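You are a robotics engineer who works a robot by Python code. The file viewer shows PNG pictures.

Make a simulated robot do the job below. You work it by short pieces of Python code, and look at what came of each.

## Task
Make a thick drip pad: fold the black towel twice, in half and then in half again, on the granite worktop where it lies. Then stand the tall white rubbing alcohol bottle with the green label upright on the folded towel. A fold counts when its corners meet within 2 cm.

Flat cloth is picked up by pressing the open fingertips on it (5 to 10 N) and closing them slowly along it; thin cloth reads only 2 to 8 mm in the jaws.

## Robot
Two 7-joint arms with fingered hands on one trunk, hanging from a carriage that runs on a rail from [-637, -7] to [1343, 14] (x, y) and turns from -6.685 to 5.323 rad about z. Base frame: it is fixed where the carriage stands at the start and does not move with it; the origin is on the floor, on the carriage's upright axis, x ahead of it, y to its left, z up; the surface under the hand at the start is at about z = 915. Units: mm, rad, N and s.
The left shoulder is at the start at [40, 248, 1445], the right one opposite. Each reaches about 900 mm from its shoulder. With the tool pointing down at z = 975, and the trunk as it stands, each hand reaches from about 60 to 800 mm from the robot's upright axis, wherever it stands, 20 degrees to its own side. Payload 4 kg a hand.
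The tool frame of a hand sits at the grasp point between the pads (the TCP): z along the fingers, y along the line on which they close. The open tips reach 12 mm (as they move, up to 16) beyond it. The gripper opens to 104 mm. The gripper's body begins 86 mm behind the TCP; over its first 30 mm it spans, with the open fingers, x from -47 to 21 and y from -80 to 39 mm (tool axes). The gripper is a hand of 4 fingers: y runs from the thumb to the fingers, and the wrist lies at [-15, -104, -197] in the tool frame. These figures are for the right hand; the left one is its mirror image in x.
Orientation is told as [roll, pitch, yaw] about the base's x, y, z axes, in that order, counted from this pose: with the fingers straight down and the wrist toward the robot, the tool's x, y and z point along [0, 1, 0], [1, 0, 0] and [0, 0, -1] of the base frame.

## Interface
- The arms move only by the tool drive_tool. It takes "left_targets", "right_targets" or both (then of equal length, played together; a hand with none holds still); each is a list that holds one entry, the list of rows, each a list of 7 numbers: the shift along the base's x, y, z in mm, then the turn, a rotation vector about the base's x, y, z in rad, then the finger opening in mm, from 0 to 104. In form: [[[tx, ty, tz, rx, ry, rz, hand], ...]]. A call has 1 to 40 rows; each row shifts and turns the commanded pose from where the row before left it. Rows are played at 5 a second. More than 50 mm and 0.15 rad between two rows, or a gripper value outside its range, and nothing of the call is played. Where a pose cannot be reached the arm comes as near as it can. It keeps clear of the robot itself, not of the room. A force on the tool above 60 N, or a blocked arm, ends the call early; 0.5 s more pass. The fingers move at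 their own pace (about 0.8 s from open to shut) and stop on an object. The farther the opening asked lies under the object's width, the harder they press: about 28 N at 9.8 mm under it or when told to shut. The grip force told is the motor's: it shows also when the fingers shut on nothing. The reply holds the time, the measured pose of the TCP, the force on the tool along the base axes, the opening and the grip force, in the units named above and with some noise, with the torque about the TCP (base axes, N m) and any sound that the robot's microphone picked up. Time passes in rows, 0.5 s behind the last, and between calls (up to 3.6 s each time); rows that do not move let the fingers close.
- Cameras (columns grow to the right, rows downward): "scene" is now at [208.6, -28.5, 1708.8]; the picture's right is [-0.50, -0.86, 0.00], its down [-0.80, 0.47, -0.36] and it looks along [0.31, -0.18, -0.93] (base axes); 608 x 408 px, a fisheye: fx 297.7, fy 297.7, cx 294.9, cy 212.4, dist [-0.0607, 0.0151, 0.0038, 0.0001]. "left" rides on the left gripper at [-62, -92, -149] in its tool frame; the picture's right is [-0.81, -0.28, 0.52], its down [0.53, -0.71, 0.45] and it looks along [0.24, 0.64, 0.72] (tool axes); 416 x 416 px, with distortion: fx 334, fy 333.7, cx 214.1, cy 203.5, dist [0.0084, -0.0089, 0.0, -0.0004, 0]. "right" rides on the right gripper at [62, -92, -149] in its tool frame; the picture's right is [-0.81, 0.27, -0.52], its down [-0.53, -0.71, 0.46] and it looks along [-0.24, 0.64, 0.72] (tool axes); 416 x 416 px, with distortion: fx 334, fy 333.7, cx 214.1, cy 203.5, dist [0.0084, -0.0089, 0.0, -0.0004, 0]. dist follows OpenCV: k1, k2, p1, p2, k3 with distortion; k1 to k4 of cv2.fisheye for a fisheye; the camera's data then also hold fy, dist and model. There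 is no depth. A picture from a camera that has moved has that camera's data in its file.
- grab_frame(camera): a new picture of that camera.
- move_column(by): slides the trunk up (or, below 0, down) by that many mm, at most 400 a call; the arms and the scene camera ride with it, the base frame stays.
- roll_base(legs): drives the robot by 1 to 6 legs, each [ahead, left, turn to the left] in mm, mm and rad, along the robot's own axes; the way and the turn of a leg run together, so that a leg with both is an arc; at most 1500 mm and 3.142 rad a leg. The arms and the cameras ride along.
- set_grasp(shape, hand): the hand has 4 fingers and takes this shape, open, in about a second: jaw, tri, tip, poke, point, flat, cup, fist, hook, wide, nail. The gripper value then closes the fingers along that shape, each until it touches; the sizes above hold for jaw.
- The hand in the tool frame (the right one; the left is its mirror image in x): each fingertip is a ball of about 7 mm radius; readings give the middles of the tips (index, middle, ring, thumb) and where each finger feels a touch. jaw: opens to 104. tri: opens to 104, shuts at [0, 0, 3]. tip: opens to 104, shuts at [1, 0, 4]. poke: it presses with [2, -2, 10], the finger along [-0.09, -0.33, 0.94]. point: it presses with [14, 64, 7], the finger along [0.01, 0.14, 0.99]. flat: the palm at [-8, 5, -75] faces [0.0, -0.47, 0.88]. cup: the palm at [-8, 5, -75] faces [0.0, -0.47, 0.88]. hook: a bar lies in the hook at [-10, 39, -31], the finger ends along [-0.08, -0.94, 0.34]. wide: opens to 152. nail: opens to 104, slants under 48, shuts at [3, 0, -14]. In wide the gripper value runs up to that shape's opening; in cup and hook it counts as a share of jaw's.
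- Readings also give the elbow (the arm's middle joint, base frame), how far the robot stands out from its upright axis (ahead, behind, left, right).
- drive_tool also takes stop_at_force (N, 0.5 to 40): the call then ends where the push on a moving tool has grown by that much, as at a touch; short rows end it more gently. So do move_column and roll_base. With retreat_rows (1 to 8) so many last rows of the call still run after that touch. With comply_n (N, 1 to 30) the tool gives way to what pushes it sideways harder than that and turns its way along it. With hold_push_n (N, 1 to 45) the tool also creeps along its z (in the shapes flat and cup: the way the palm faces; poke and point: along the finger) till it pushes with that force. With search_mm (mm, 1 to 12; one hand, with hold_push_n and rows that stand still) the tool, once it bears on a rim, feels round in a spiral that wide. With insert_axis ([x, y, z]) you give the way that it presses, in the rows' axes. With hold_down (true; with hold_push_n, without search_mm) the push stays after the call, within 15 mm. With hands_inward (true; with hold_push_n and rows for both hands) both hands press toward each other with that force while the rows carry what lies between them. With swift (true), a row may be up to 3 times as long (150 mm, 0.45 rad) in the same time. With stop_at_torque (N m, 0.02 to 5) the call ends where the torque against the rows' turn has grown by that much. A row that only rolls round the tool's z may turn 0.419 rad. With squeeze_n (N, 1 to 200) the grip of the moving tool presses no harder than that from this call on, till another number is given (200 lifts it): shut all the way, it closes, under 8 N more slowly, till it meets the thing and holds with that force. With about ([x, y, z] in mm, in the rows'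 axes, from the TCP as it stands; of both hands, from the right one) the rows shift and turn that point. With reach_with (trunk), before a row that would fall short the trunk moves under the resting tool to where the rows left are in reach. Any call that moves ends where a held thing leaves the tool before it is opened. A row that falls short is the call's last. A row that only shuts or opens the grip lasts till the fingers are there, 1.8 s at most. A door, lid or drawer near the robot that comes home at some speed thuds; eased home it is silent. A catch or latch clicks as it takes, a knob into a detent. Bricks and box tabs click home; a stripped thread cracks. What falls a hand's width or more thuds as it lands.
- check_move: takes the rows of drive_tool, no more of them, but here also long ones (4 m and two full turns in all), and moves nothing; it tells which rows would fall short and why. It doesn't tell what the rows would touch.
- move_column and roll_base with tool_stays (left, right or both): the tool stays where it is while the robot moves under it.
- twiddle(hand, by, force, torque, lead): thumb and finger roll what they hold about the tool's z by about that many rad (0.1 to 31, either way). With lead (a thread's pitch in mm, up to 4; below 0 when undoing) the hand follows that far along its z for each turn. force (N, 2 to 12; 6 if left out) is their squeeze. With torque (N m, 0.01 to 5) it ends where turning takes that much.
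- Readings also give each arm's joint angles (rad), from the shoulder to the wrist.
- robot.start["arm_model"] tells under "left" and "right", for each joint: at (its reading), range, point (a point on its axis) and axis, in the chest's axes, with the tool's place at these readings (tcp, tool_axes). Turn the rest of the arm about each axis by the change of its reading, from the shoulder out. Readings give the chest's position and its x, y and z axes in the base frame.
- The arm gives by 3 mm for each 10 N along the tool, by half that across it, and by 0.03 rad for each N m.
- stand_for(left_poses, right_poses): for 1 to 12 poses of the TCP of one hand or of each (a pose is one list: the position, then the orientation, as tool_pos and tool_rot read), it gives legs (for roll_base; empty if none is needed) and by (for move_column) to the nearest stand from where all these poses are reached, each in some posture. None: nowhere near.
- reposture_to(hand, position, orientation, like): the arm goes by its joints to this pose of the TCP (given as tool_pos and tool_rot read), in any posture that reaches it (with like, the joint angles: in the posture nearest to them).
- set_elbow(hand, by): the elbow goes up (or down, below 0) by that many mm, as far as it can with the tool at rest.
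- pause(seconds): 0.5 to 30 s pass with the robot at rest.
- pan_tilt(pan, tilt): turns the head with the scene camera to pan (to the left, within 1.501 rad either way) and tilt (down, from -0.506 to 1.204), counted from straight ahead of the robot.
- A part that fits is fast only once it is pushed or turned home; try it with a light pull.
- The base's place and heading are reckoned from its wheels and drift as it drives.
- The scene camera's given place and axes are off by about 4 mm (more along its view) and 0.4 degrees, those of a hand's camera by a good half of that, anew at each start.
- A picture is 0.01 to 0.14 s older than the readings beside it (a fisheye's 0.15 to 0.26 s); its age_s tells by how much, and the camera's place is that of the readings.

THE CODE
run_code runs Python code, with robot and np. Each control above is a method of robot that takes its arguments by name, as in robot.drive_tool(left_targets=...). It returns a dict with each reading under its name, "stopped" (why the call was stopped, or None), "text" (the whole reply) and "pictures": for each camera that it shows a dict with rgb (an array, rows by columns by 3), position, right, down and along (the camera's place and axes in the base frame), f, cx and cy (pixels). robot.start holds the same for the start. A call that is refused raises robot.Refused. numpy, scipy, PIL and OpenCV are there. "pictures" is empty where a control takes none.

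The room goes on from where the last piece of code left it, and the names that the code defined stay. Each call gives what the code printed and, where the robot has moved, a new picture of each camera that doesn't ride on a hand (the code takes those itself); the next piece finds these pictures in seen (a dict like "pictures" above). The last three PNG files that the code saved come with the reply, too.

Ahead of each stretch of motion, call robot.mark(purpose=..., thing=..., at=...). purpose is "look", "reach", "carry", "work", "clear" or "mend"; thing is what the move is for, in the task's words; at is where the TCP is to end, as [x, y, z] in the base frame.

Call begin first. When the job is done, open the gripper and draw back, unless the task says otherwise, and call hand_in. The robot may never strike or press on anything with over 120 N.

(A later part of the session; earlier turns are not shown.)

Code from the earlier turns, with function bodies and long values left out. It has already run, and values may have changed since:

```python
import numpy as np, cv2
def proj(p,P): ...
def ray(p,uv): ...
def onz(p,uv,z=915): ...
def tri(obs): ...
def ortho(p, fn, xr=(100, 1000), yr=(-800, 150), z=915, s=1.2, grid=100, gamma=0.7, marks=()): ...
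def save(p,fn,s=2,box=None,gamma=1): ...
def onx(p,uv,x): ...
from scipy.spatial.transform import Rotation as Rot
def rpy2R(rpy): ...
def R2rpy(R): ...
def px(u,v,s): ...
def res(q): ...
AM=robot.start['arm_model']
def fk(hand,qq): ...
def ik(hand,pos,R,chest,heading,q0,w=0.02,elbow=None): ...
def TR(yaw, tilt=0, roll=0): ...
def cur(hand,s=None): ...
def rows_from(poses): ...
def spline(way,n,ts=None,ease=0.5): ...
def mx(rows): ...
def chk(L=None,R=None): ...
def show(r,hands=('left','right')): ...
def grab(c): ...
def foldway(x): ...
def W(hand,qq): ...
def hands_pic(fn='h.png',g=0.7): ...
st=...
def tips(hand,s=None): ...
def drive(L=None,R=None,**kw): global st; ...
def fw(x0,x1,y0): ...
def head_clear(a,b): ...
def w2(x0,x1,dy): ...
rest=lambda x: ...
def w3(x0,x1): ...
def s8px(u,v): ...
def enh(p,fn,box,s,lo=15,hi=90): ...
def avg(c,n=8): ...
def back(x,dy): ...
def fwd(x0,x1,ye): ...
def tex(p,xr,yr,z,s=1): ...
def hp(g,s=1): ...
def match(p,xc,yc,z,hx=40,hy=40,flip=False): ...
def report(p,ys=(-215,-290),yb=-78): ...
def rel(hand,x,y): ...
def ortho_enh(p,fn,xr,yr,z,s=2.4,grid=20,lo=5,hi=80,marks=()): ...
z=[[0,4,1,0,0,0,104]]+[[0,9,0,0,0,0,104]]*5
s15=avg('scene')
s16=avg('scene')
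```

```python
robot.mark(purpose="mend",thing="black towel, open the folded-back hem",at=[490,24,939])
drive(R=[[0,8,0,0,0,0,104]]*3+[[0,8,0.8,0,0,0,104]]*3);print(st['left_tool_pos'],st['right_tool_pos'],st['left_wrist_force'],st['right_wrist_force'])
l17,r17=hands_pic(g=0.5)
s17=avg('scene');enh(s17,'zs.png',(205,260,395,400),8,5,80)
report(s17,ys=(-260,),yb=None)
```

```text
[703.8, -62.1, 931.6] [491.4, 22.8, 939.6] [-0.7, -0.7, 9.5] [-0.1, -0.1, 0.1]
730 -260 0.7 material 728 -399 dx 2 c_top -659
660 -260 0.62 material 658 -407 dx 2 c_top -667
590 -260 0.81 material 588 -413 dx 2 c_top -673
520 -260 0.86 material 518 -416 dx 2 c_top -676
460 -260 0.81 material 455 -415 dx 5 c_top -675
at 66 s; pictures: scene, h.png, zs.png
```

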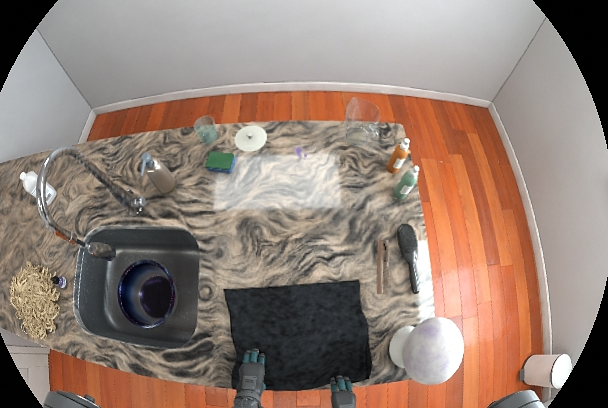

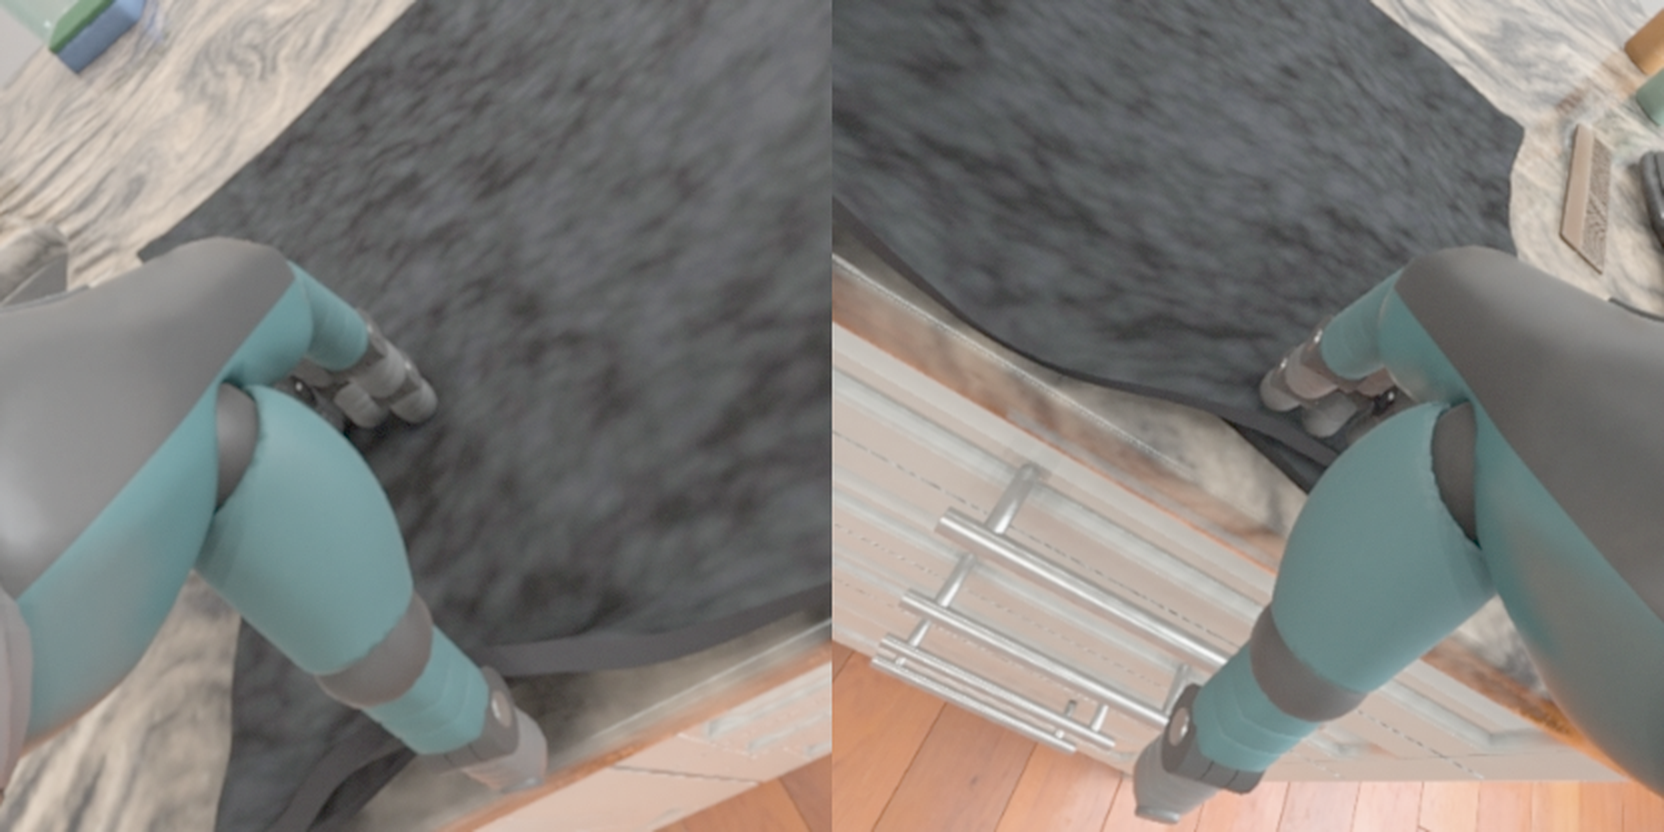

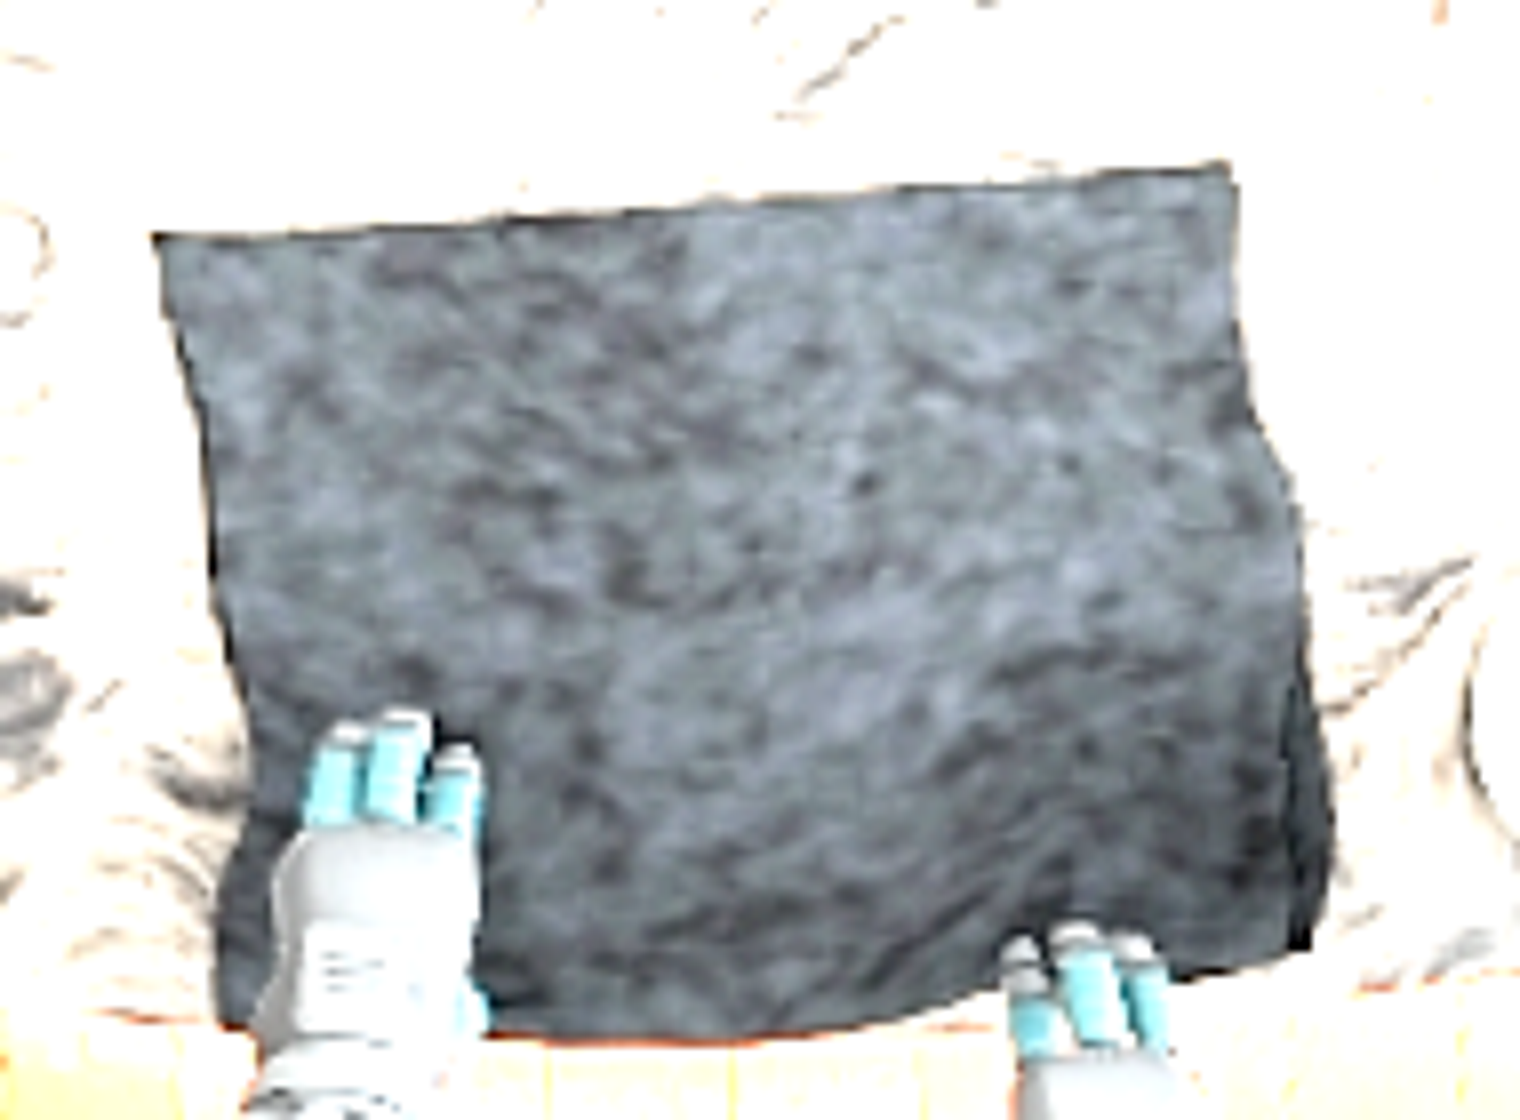

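```python
robot.mark(purpose="clear",thing="black towel",at=[704,-35,1000])
c=cur('left');p=c[0]
L=rows_from([c,(p+[0,0,6],c[1],104),(p+[0,3,13],c[1],104),(p+[0,14,20],c[1],104),(p+[0,26,32],c[1],100),(p+[0,30,52],c[1],90),(p+[0,30,70],c[1],80)])
c=cur('right');p=c[0]
R=rows_from([c,(p+[0,0,6],c[1],104),(p+[0,0,14],c[1],104),(p+[0,0,24],c[1],104),(p+[0,0,36],c[1],100),(p+[0,0,50],c[1],90),(p+[0,0,62],c[1],80)])
drive(L,R);show(st)
l18,r18=hands_pic(g=0.5)
s18=avg('scene');enh(s18,'zs.png',(205,260,395,408),8,5,80)
ortho_enh(s18,'o18.png',(360,860),(-380,40),922,s=2.4)
```

```text
t 67.8 stopped None
left_tool_pos: [706.6, -29.0, 997.4]
left_tool_rot: [0.002, 0.048, -1.574]
left_wrist_force: [0.5, -0.2, 0.4]
left_moment: [0.0, 0.01, 0.0]
left_opening: 81.7
left_grasp_force: 0.0
left_fingertips: [[-5.8, 46.4, 4.4], [11.3, 47.2, 4.0], [27.8, 48.6, 0.8], [0.0, -47.7, 3.5]]
left_joint angles: [-0.744, 0.689, -1.096, 2.142, -1.051, -1.175, 1.539]
left_elbow: [1041.5, 134.7, 1333.4]
right_tool_pos: [488.8, 24.4, 1001.4]
right_tool_rot: [0.002, 0.044, -1.566]
right_wrist_force: [0.0, -0.8, -0.9]
right_moment: [0.0, 0.0, 0.0]
right_opening: 79.3
right_grasp_force: 0.0
right_fingertips: [[5.9, 46.5, 4.7], [-11.6, 48.2, 3.9], [-28.0, 47.4, 0.2], [0.6, -44.8, 3.1]]
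right_joint angles: [-0.881, 0.731, -1.082, 2.11, -1.21, -1.141, 1.662]
right_elbow: [159.8, 155.8, 1364.5]
left joints allow a turn about the tool's z of: [5.585, -1.92]
right joints allow a turn about the tool's z of: [2.094, -5.236]
trunk travel left (down, up): [-662.0, 101.0]
robot x, y, heading: [605.9, 6.5, -1.578]
chest position: [604.0, 5.5, 1541.0]
at 68 s; pictures: scene, h.png, zs.png, o18.png
```

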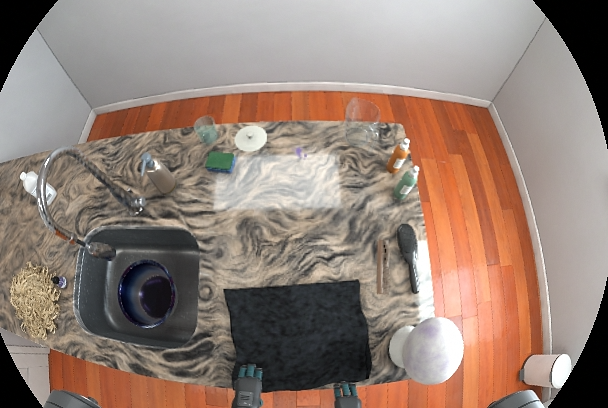

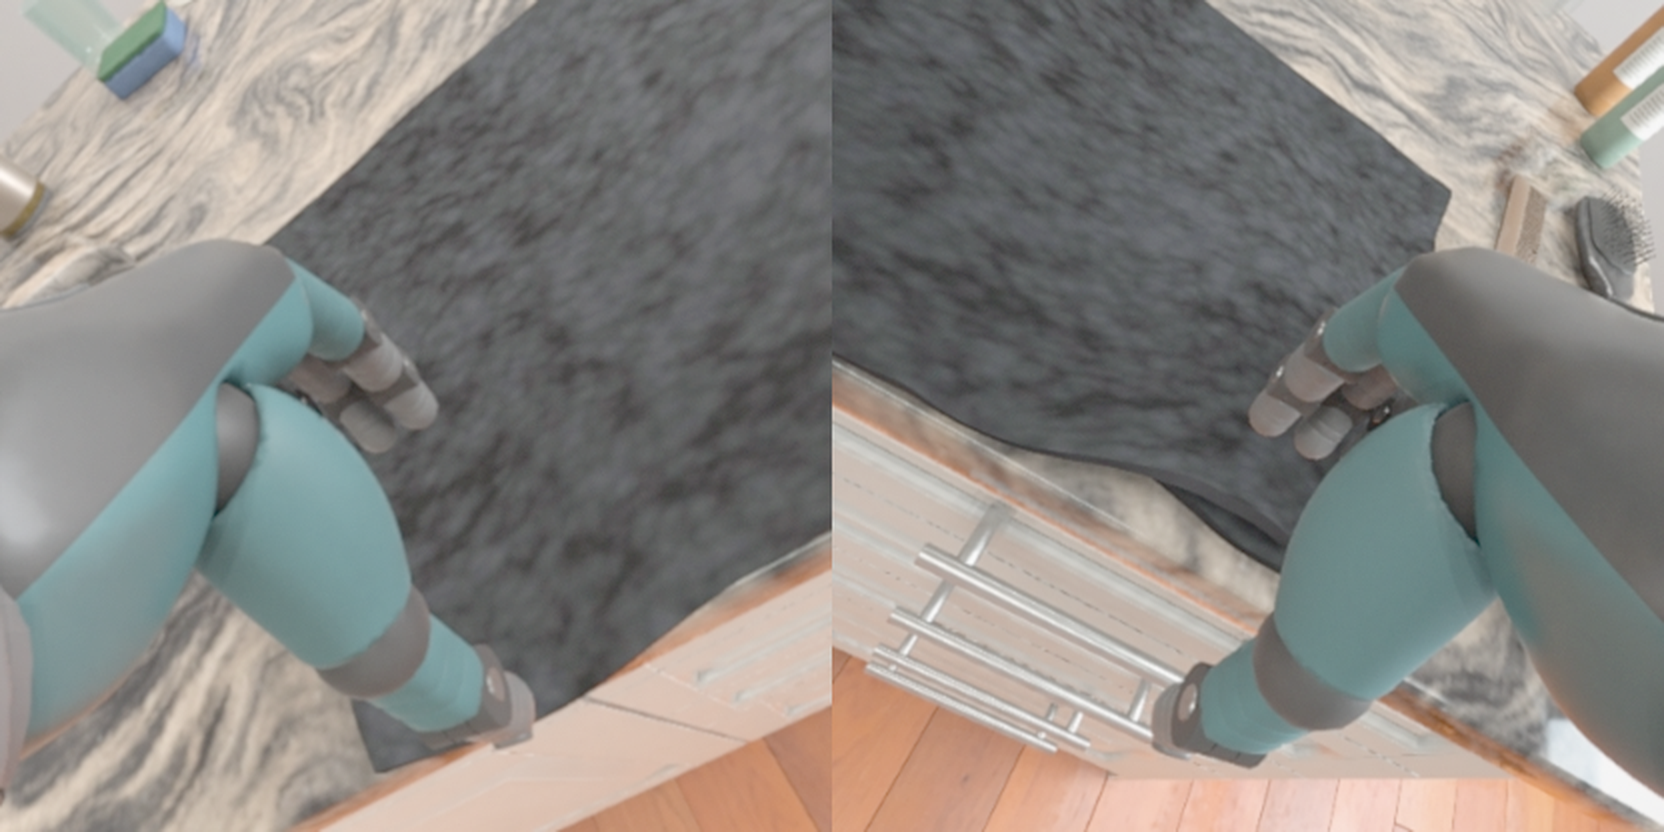

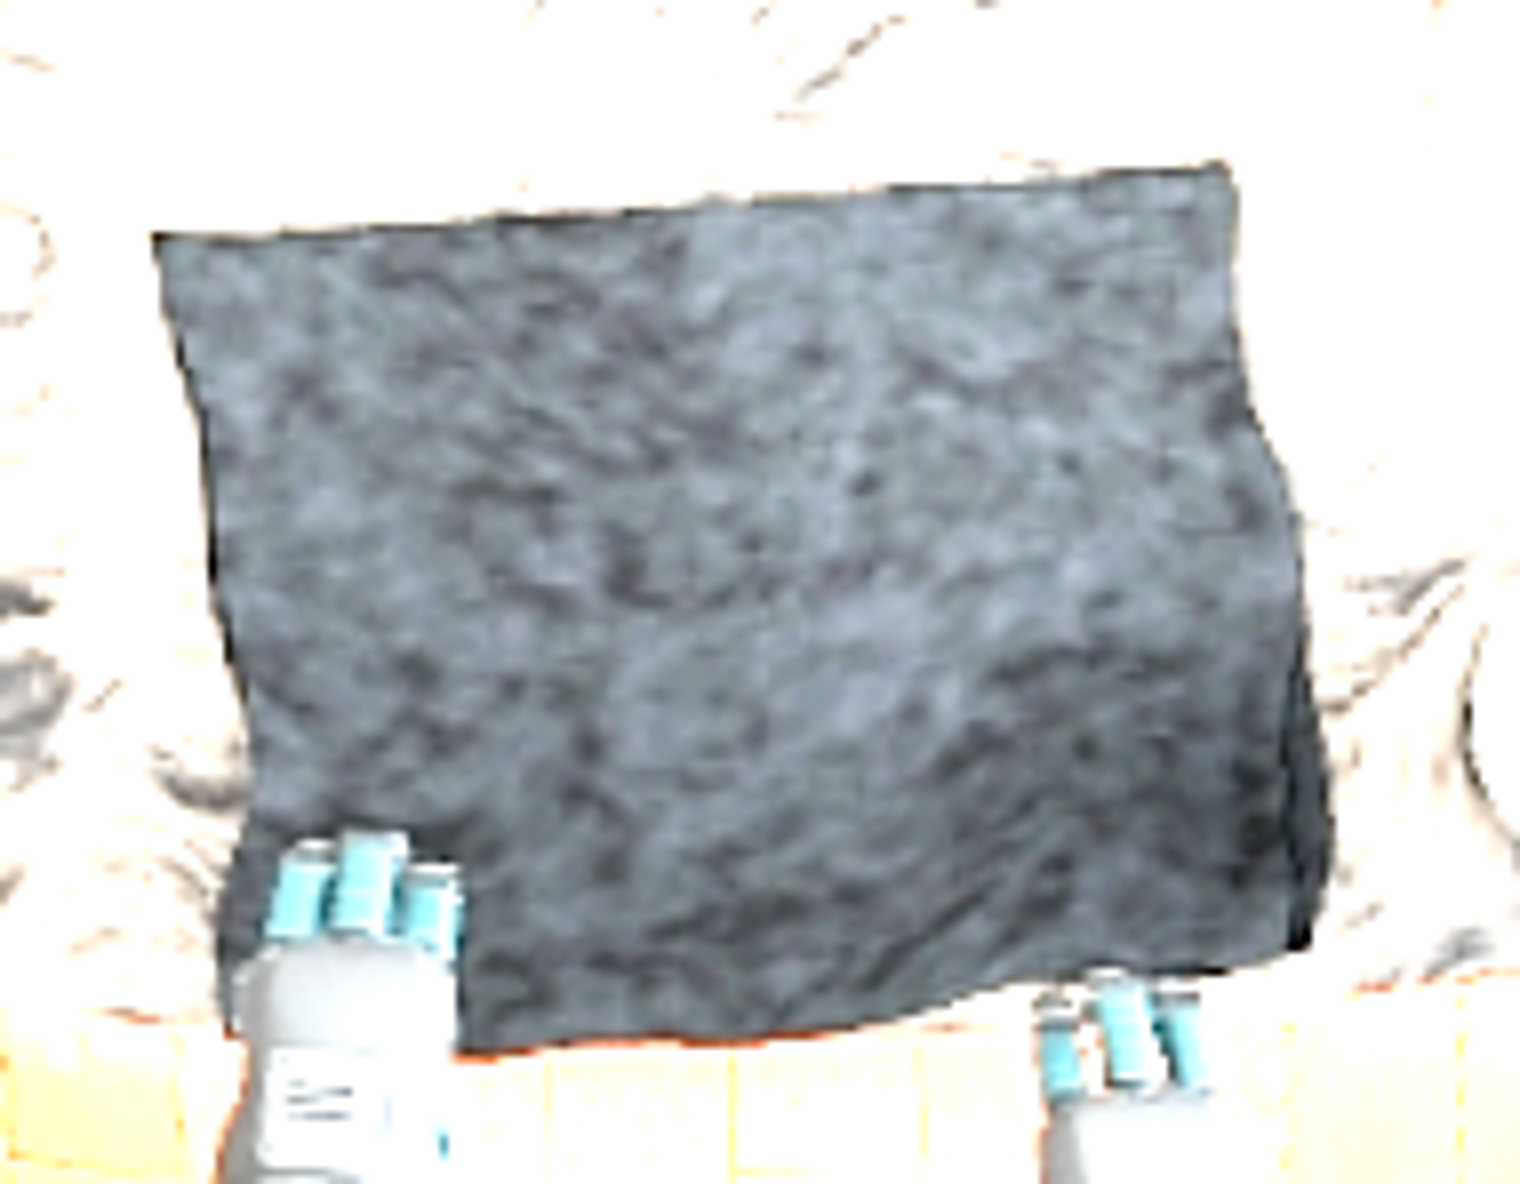

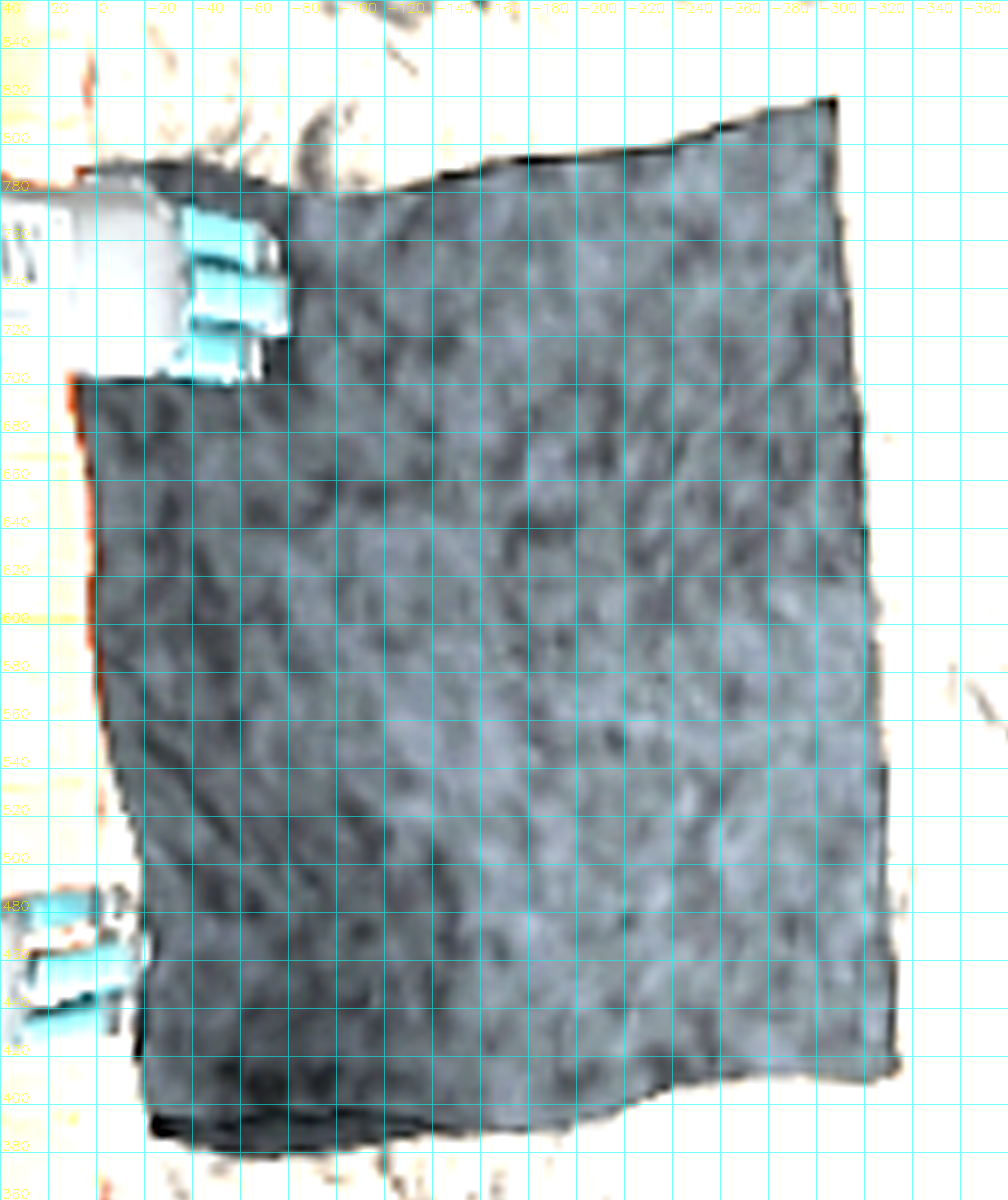

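```python
print('C',onz(l18,[px(376,771,2)],924),'B',onz(s16,[(205+px(240,1015,8)[0],260+px(240,1015,8)[1])],920))
FAU=np.array([[1190,-590,z] for z in range(915,1300,25)]+[[1190,-478+113*np.cos(a),1285+113*np.sin(a)] for a in np.linspace(0,np.pi,14)]+[[1195,-365-20*(1285-z)/265,z] for z in range(1010,1290,25)],float)
def seg_clear(a,b,P):
    Q=a[None]+(b-a)[None]*np.linspace(0,1,20)[:,None]
    return np.linalg.norm(Q[:,None]-P[None],axis=2).min()
Y2=-np.pi+0.066
def way2(hand):
    p0=np.array([440,-305]) if hand=='left' else np.array([430,-48])
    u=np.array([np.cos(0.066),np.sin(0.066)])
    return [(np.r_[p0+u*s,z],TR(Y2,t),0) for s,z,t in [(0,980,0),(0,932,0),(50,1000,0.05),(110,1050,0.15),(170,1065,0.28),(230,1030,0.4),(300,962,0.45),(310,945,0.45),(370,945,-0.05)]]
c0=np.array(st['chest position'],float);h0=-1.576
def ride(pose,x,h,dz=0):
    Rz=Rot.from_euler('z',h-h0).as_matrix();c1=np.array([x,6+(x-606)*0.0106,c0[2]+dz])
    return (Rz@(pose[0]-c0)+c1,Rz@pose[1],pose[2]),c1
def unride(pose,x,h,dz=0):
    Rz=Rot.from_euler('z',h-h0).as_matrix();c1=np.array([x,6+(x-606)*0.0106,c0[2]+dz])
    return (Rz.T@(np.array(pose[0])-c1)+c0,Rz.T@pose[1],pose[2])
for x,hdeg in [(606,-135),(700,-120),(740,-135),(760,-155),(780,-180)]:
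    h=np.radians(hdeg);print('---',x,hdeg);rows={}
    for hand in ('left','right'):
        p,c1=ride(cur(hand),x,h)
        w=way2(hand);ps=spline([p,w[0]],4)[1:]+w[1:]
        qq=np.array(st[hand+'_joint angles']);mf=1e9;mh=1e9;me=0;marg=9;rg=np.array(AM[hand]['range'])
        for pp in [p]+ps:
            qq,e,er,el,wr=ik(hand,pp[0],pp[1],c1,h,qq)
            mf=min(mf,seg_clear(el,wr,FAU));mh=min(mh,head_clear(el,wr));me=max(me,e);marg=min(marg,(qq-rg[:,0]).min(),(rg[:,1]-qq).min())
        print(hand,'start',np.round(p[0]),'tap',round(mf),'head',round(mh),'err',round(me,1),'margin',round(marg,2),np.round(el))
        rows[hand]=rows_from([cur(hand)]+[unride(q,x,h) for q in ps])
    chk(rows['left'],rows['right'])
```

```text
C [[7.88061112e+02 4.91612095e-01 9.24000000e+02]] B [[784.7262815   -1.62655691 920.        ]]
--- 606 -135
left start [655. -91. 997.] tap 202 head 271 err 0.0 margin 0.21 [ 992. -407. 1468.]
right start [ 537.  100. 1001.] tap 480 head 211 err 31.1 margin 0.0 [ 615.  159. 1295.]
right hand would fall short: row 9, 10, 11, 12 (row 9: the arm would meet the robot's body; short by 24.0 mm and 0.035 rad; no clear posture reaches the last pose from here; it does with the tool turned by [0.035, -0.524, -0.017] rad about the base axes; with reach_with the robot looks for a place from which the rows are in reach)
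--- 700 -120
left start [772. -74. 997.] tap 114 head 271 err 0.0 margin 0.34 [1157. -277. 1393.]
right start [ 609.   80. 1001.] tap 469 head 211 err 0.0 margin 0.0 [ 630.  194. 1278.]
right hand would fall short: row 10, 11, 12 (row 10: the arm would meet the robot's body; short by 69.0 mm and 0.035 rad; no clear posture reaches the last pose from here; it does with the tool turned by [-0.436, -0.279, -0.035] rad about the base axes; with reach_with the robot looks for a place from which the rows are in reach)
--- 740 -135
left start [789. -89. 997.] tap 96 head 271 err 0.0 margin 0.28 [1156. -308. 1394.]
right start [ 671.  102. 1001.] tap 469 head 211 err 0.0 margin 0.19 [ 706.  264. 1285.]
right hand would fall short: row 11 (row 11: the arm would meet the robot's body; short by 18.0 mm and 0.0 rad; the last pose is in reach with the trunk moved by 50.0 mm; with reach_with the robot looks for a place from which the rows are in reach)
--- 760 -155
left start [ 773. -100.  997.] tap 135 head 271 err 0.0 margin 0.2 [1005. -483. 1425.]
right start [ 728.  120. 1001.] tap 469 head 211 err 0.0 margin 0.27 [ 782.  308. 1275.]
every row is in reach
--- 780 -180
left start [746. -95. 997.] tap 279 head 271 err 0.0 margin 0.17 [ 854. -517. 1412.]
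right start [ 798.  123. 1001.] tap 469 head 211 err 0.0 margin 0.27 [ 895.  331. 1264.]
every row is in reach
at 68 s; pictures: scene
```

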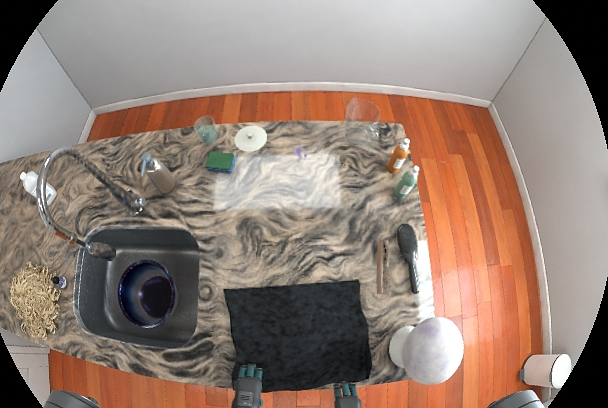

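```python
h=np.radians(-172);x=810
rows={}
for hand in ('left','right'):
    p,c1=ride(cur(hand),x,h);w=way2(hand);ps=spline([p,w[0]],4)[1:]+w[1:]
    qq=np.array(st[hand+'_joint angles']);mf=1e9
    for pp in [p]+ps:
        qq,e,er,el,wr=ik(hand,pp[0],pp[1],c1,h,qq);mf=min(mf,seg_clear(el,wr,FAU))
    print(hand,mf)
    rows[hand]=rows_from([cur(hand)]+[unride(q,x,h) for q in ps])
t=robot.check_move(left_targets=[rows['left']],right_targets=[rows['right']])['text'];print(t[:200])
if t.startswith('every'):
    robot.mark(purpose="reach",thing="black towel, corners for the second fold",at=[440,-305,985])
    d=x-606
    st=robot.roll_base(legs=[[0,0,h+1.578],[d*np.cos(0.0106-h),d*np.sin(0.0106-h),0]]);show(st)
    s19=avg('scene');l19=avg('left');r19=avg('right')
    ortho_enh(s19,'o19.png',(340,860),(-380,40),922,s=2.4)
    hands_pic(g=0.55)
```

```text
left 192.1153798739272
right 469.49486538276443
every row is in reach
left fingertips at the last pose, as now bent (base frame): [[878.0, -82.0, 940.0], [895.0, -84.0, 940.0], [912.0, -87.0, 944.0], [891.0, 11.0, 946.0]]
right fingertips at the la
t 73.2 stopped None
left_tool_pos: [789.0, -94.3, 997.8]
left_tool_rot: [0.001, 0.048, -2.996]
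left_wrist_force: [0.3, -0.7, -0.2]
left_moment: [0.02, 0.0, 0.0]
left_opening: 79.6
left_grasp_force: 0.1
left_fingertips: [[-6.1, 46.7, 4.0], [10.8, 47.9, 4.2], [27.8, 48.6, 0.8], [0.0, -47.7, 3.5]]
left_joint angles: [-0.744, 0.689, -1.096, 2.142, -1.052, -1.175, 1.541]
left_elbow: [1001.1, -401.0, 1335.4]
right_tool_pos: [809.6, 126.6, 1001.7]
right_tool_rot: [0.001, 0.044, -2.992]
right_wrist_force: [0.0, 0.7, 0.0]
right_moment: [0.0, 0.01, 0.02]
right_opening: 81.4
right_grasp_force: 0.0
right_fingertips: [[5.7, 46.4, 4.5], [-11.2, 47.7, 3.4], [-28.0, 47.4, 0.2], [0.2, -48.4, 3.1]]
right_joint angles: [-0.881, 0.73, -1.082, 2.11, -1.211, -1.14, 1.662]
right_elbow: [897.4, 467.9, 1366.6]
trunk travel left (down, up): [-662.0, 101.0]
robot x, y, heading: [813.4, 7.7, -3.0]
chest position: [810.5, 7.6, 1540.4]
at 73 s; pictures: scene, o19.png, h.png
```

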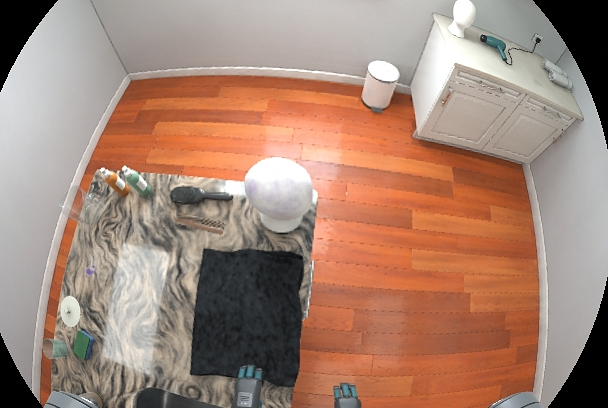

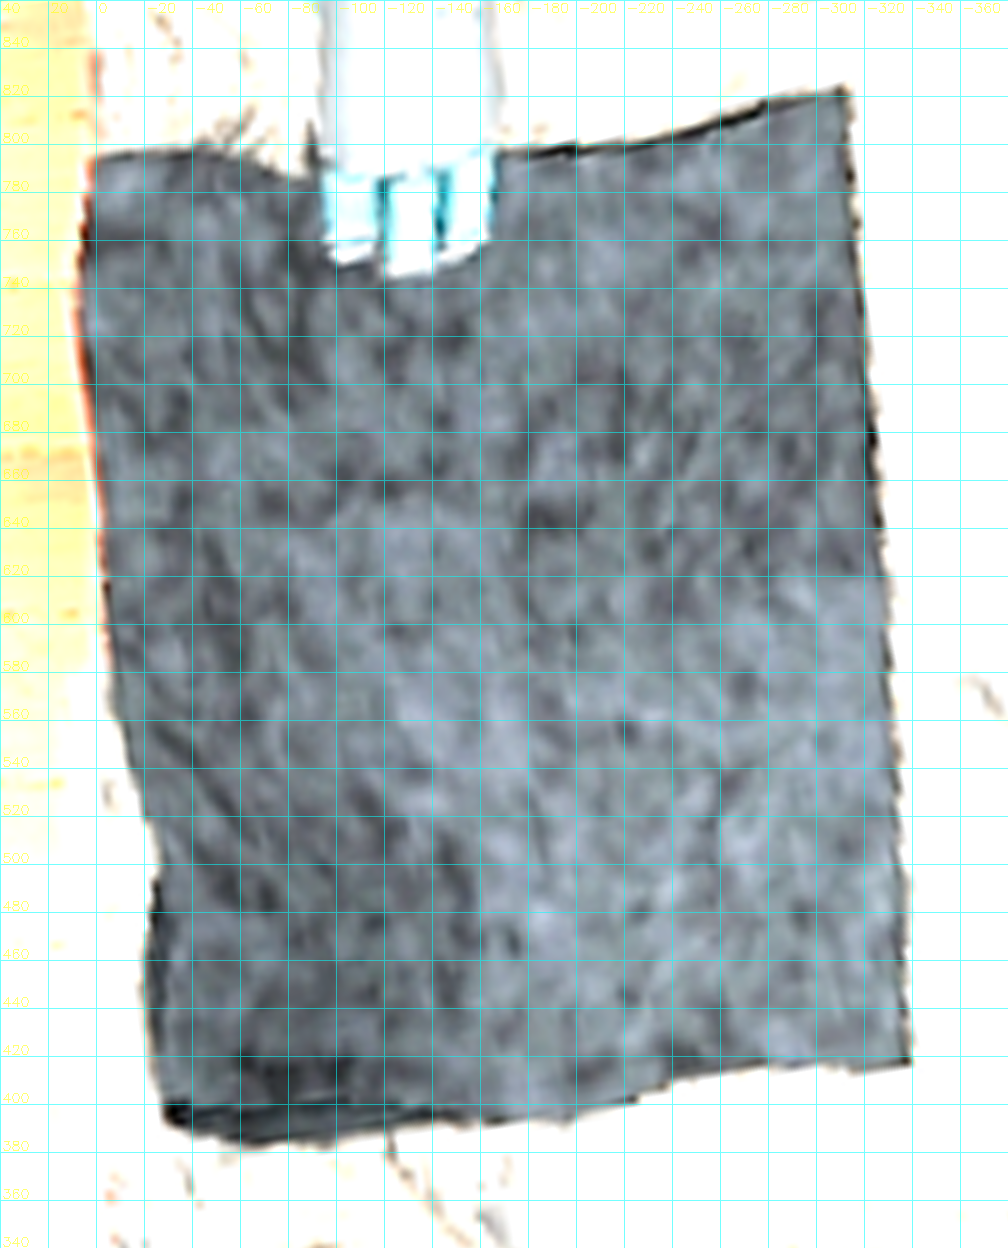

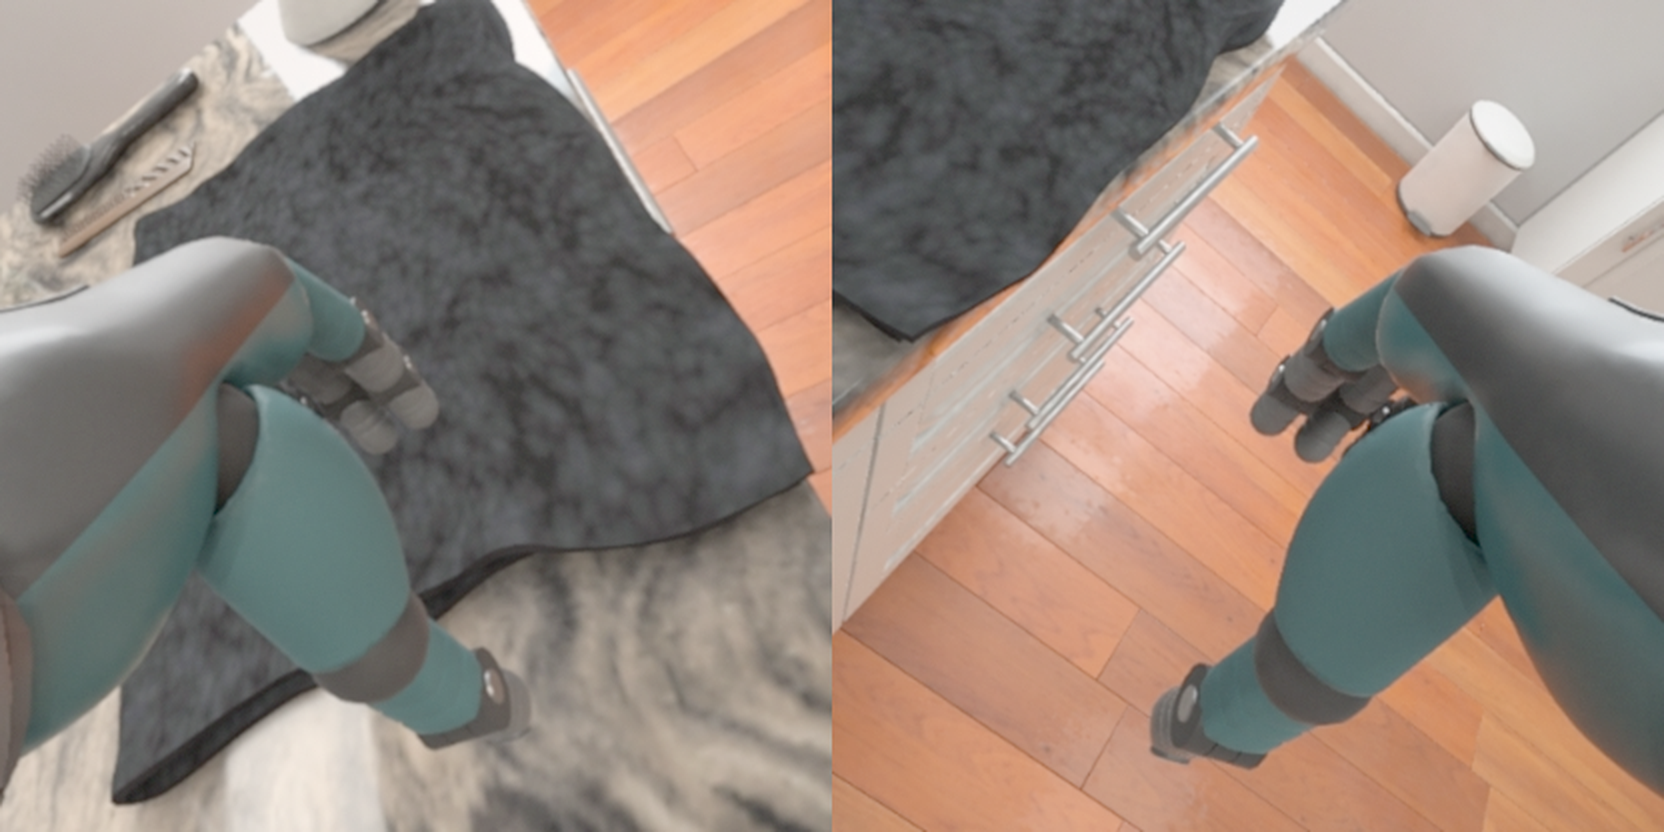

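```python
TH=0.07;Y2=-np.pi+TH;U=np.array([np.cos(TH),np.sin(TH),0]);V=np.array([-np.sin(TH),np.cos(TH),0])
robot.mark(purpose="reach",thing="black towel, corners for the second fold",at=[458,-305,972])
L=rows_from(spline([cur('left'),((600,-235,1010),TR(Y2+0.03),66),((458,-305,972),TR(Y2),56)],13))
R=rows_from(spline([cur('right'),((600,10,1012),TR(Y2+0.03),66),((443,-55,972),TR(Y2),56)],13))
print(mx(L),mx(R))
t=robot.check_move(left_targets=[L],right_targets=[R])['text'];print(t[:30])
if t.startswith('every'):
    drive(L,R);show(st)
    l20=avg('left');r20=avg('right');hands_pic(g=0.5)
    ortho_enh(l20,'ol.png',(370,580),(-380,-170),924,s=4,lo=0,hi=90,marks=tips('left'))
    ortho_enh(r20,'or.png',(350,560),(-200,10),922,s=4,lo=0,hi=90,marks=tips('right'))
```

```text
(np.float64(38.6), np.float64(0.011)) (np.float64(40.3), np.float64(0.011))
every row is in reach
left fin
t 76.2 stopped None
left_tool_pos: [458.4, -304.3, 972.8]
left_tool_rot: [0.0, 0.0, -3.067]
left_wrist_force: [0.1, -0.1, -0.5]
left_moment: [0.03, 0.01, 0.01]
left_opening: 57.3
left_grasp_force: 0.0
left_fingertips: [[-6.0, 35.2, 3.4], [11.1, 35.0, 4.4], [27.2, 36.1, -0.2], [-0.1, -35.2, 2.9]]
left_joint angles: [-0.049, 0.916, -0.775, 1.883, 0.009, -0.763, 1.059]
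left_elbow: [830.2, -485.3, 1326.3]
right_tool_pos: [443.2, -53.9, 972.2]
right_tool_rot: [-0.002, 0.002, -3.073]
right_wrist_force: [0.1, 0.3, 0.6]
right_moment: [0.02, 0.03, -0.04]
right_opening: 57.0
right_grasp_force: 0.1
right_fingertips: [[5.6, 36.0, 4.1], [-11.2, 34.9, 3.4], [-26.9, 35.9, 0.0], [0.3, -36.1, 3.2]]
right_joint angles: [-0.047, 0.124, -0.88, 1.655, -0.518, -1.183, 1.08]
right_elbow: [728.1, 262.5, 1213.5]
left joints allow a turn about the tool's z of: [0.698, -2.618]
right joints allow a turn about the tool's z of: [0.524, -4.363]
trunk travel left (down, up): [-662.0, 101.0]
robot x, y, heading: [809.0, 7.7, -2.995]
chest position: [810.2, 9.3, 1541.3]
at 76 s; pictures: scene, h.png, ol.png, or.png
```

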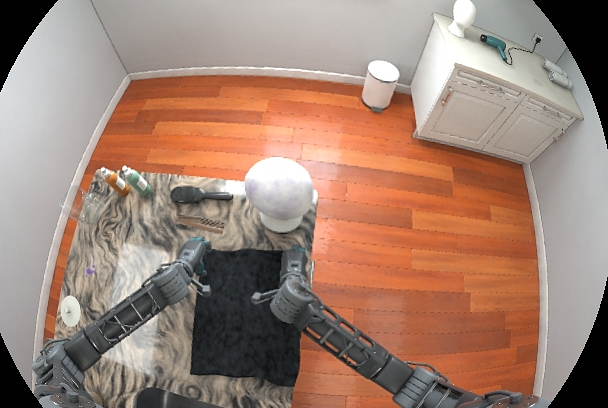

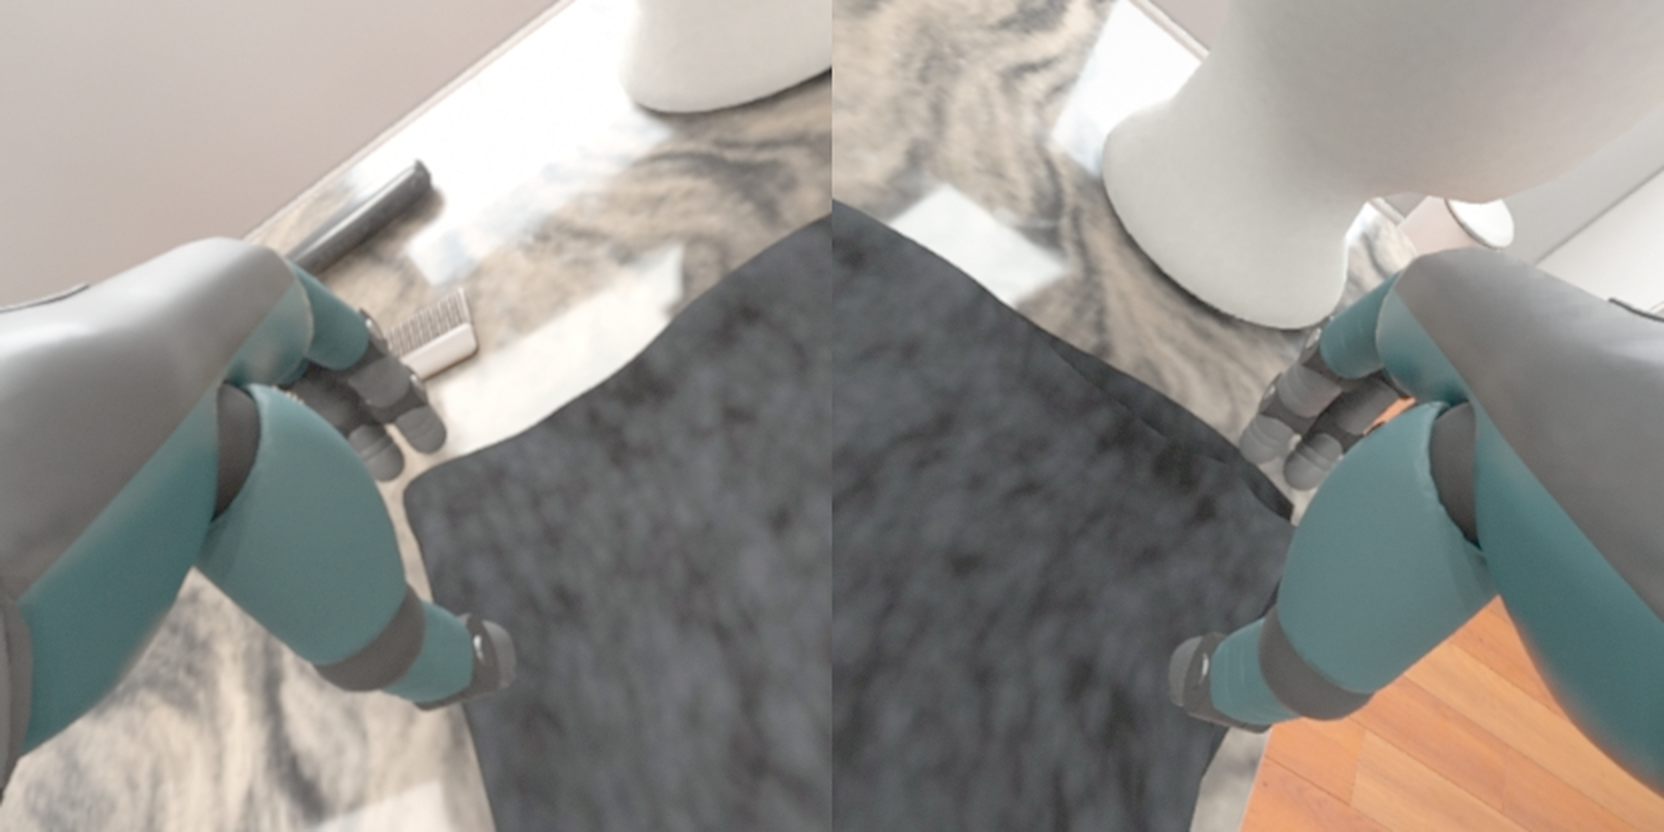

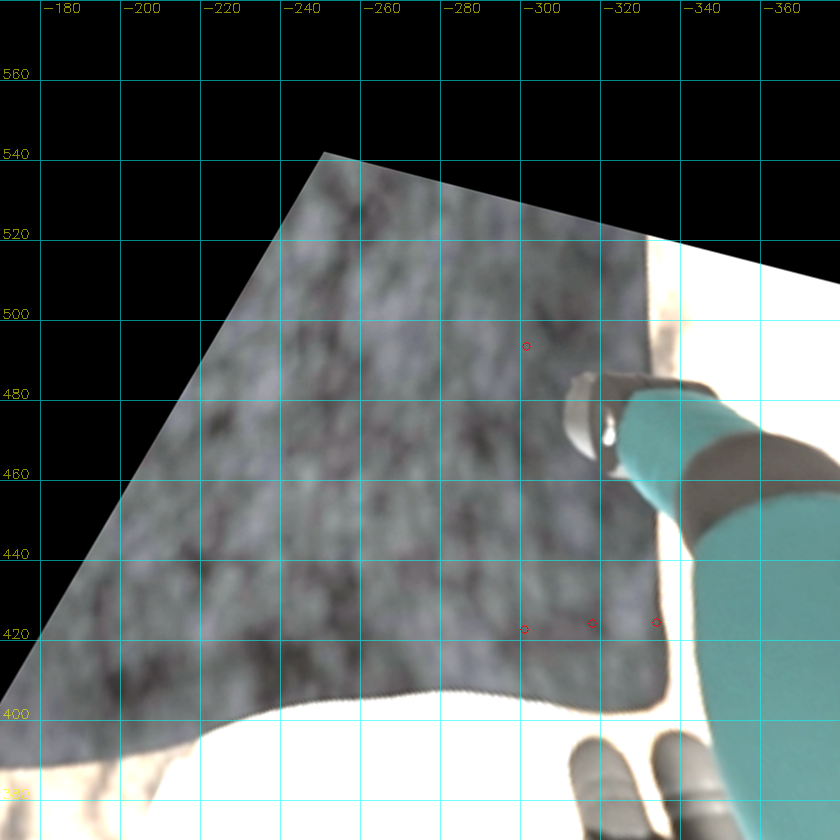

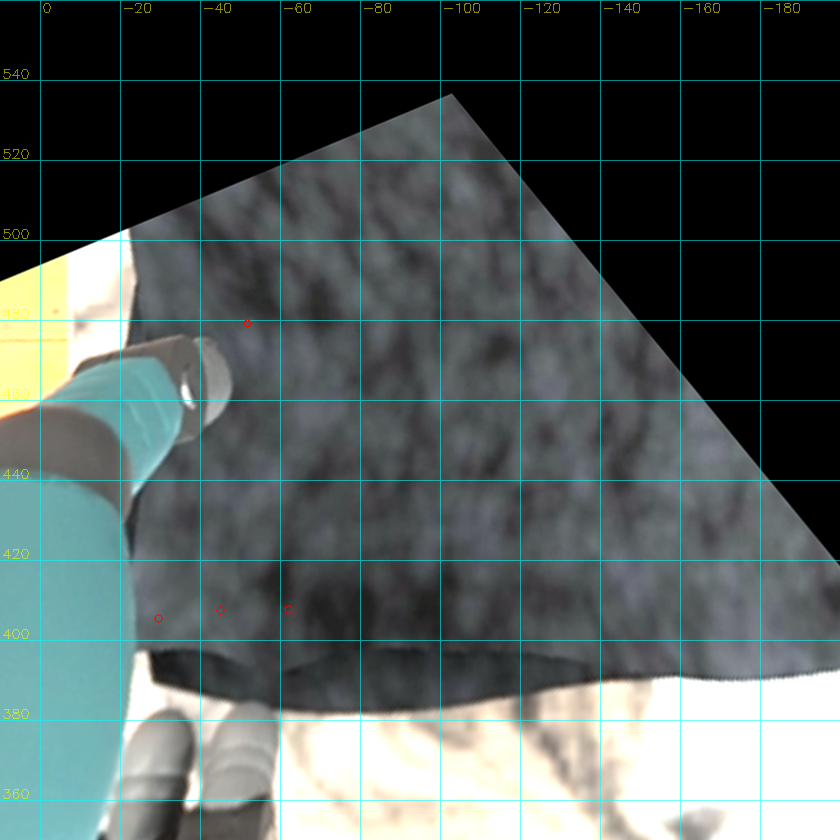

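```python
robot.mark(purpose="reach",thing="black towel, corners for the second fold",at=[453,-305,931])
L=rows_from(spline([cur('left'),((453,-305,937),TR(Y2),57)],4))
R=rows_from(spline([cur('right'),((442,-54,937),TR(Y2),57)],4))
drive(L,R)
z=[[0,0,0,0,0,0,57]]*6
drive(z,z,hold_push_n=8);show(st)
l21,r21=hands_pic(g=0.5)
```

```text
t 79.1 stopped None
left_tool_pos: [452.9, -305.8, 931.2]
left_tool_rot: [0.0, -0.006, -3.075]
left_wrist_force: [2.2, -0.2, 7.8]
left_mean force: [1.18, -0.05, 5.39]
left_moment: [-0.05, 0.06, 0.04]
left_opening: 56.2
left_grasp_force: 0.1
left_fingertips: [[-6.0, 35.2, 3.4], [11.0, 34.6, 3.8], [27.2, 36.1, -0.2], [0.1, -36.8, 1.7]]
left_joint angles: [-0.035, 0.826, -0.792, 1.728, -0.045, -0.67, 1.045]
left_elbow: [822.5, -464.4, 1302.0]
right_tool_pos: [441.6, -55.3, 930.9]
right_tool_rot: [0.001, -0.003, -3.074]
right_wrist_force: [0.8, 1.3, 7.1]
right_mean force: [0.65, 1.06, 5.71]
right_moment: [-0.01, 0.05, -0.03]
right_opening: 57.4
right_grasp_force: 0.0
right_fingertips: [[6.0, 35.0, 4.3], [-11.2, 34.9, 3.4], [-26.9, 35.9, 0.0], [0.1, -36.5, 3.0]]
right_joint angles: [-0.026, 0.11, -0.894, 1.511, -0.546, -1.084, 1.159]
right_elbow: [723.3, 258.3, 1212.2]
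left joints allow a turn about the tool's z of: [0.698, -3.316]
right joints allow a turn about the tool's z of: [0.524, -4.014]
trunk travel left (down, up): [-662.0, 101.0]
robot x, y, heading: [809.0, 7.7, -2.995]
chest position: [810.0, 9.1, 1541.0]
at 79 s; pictures: scene, h.png
```

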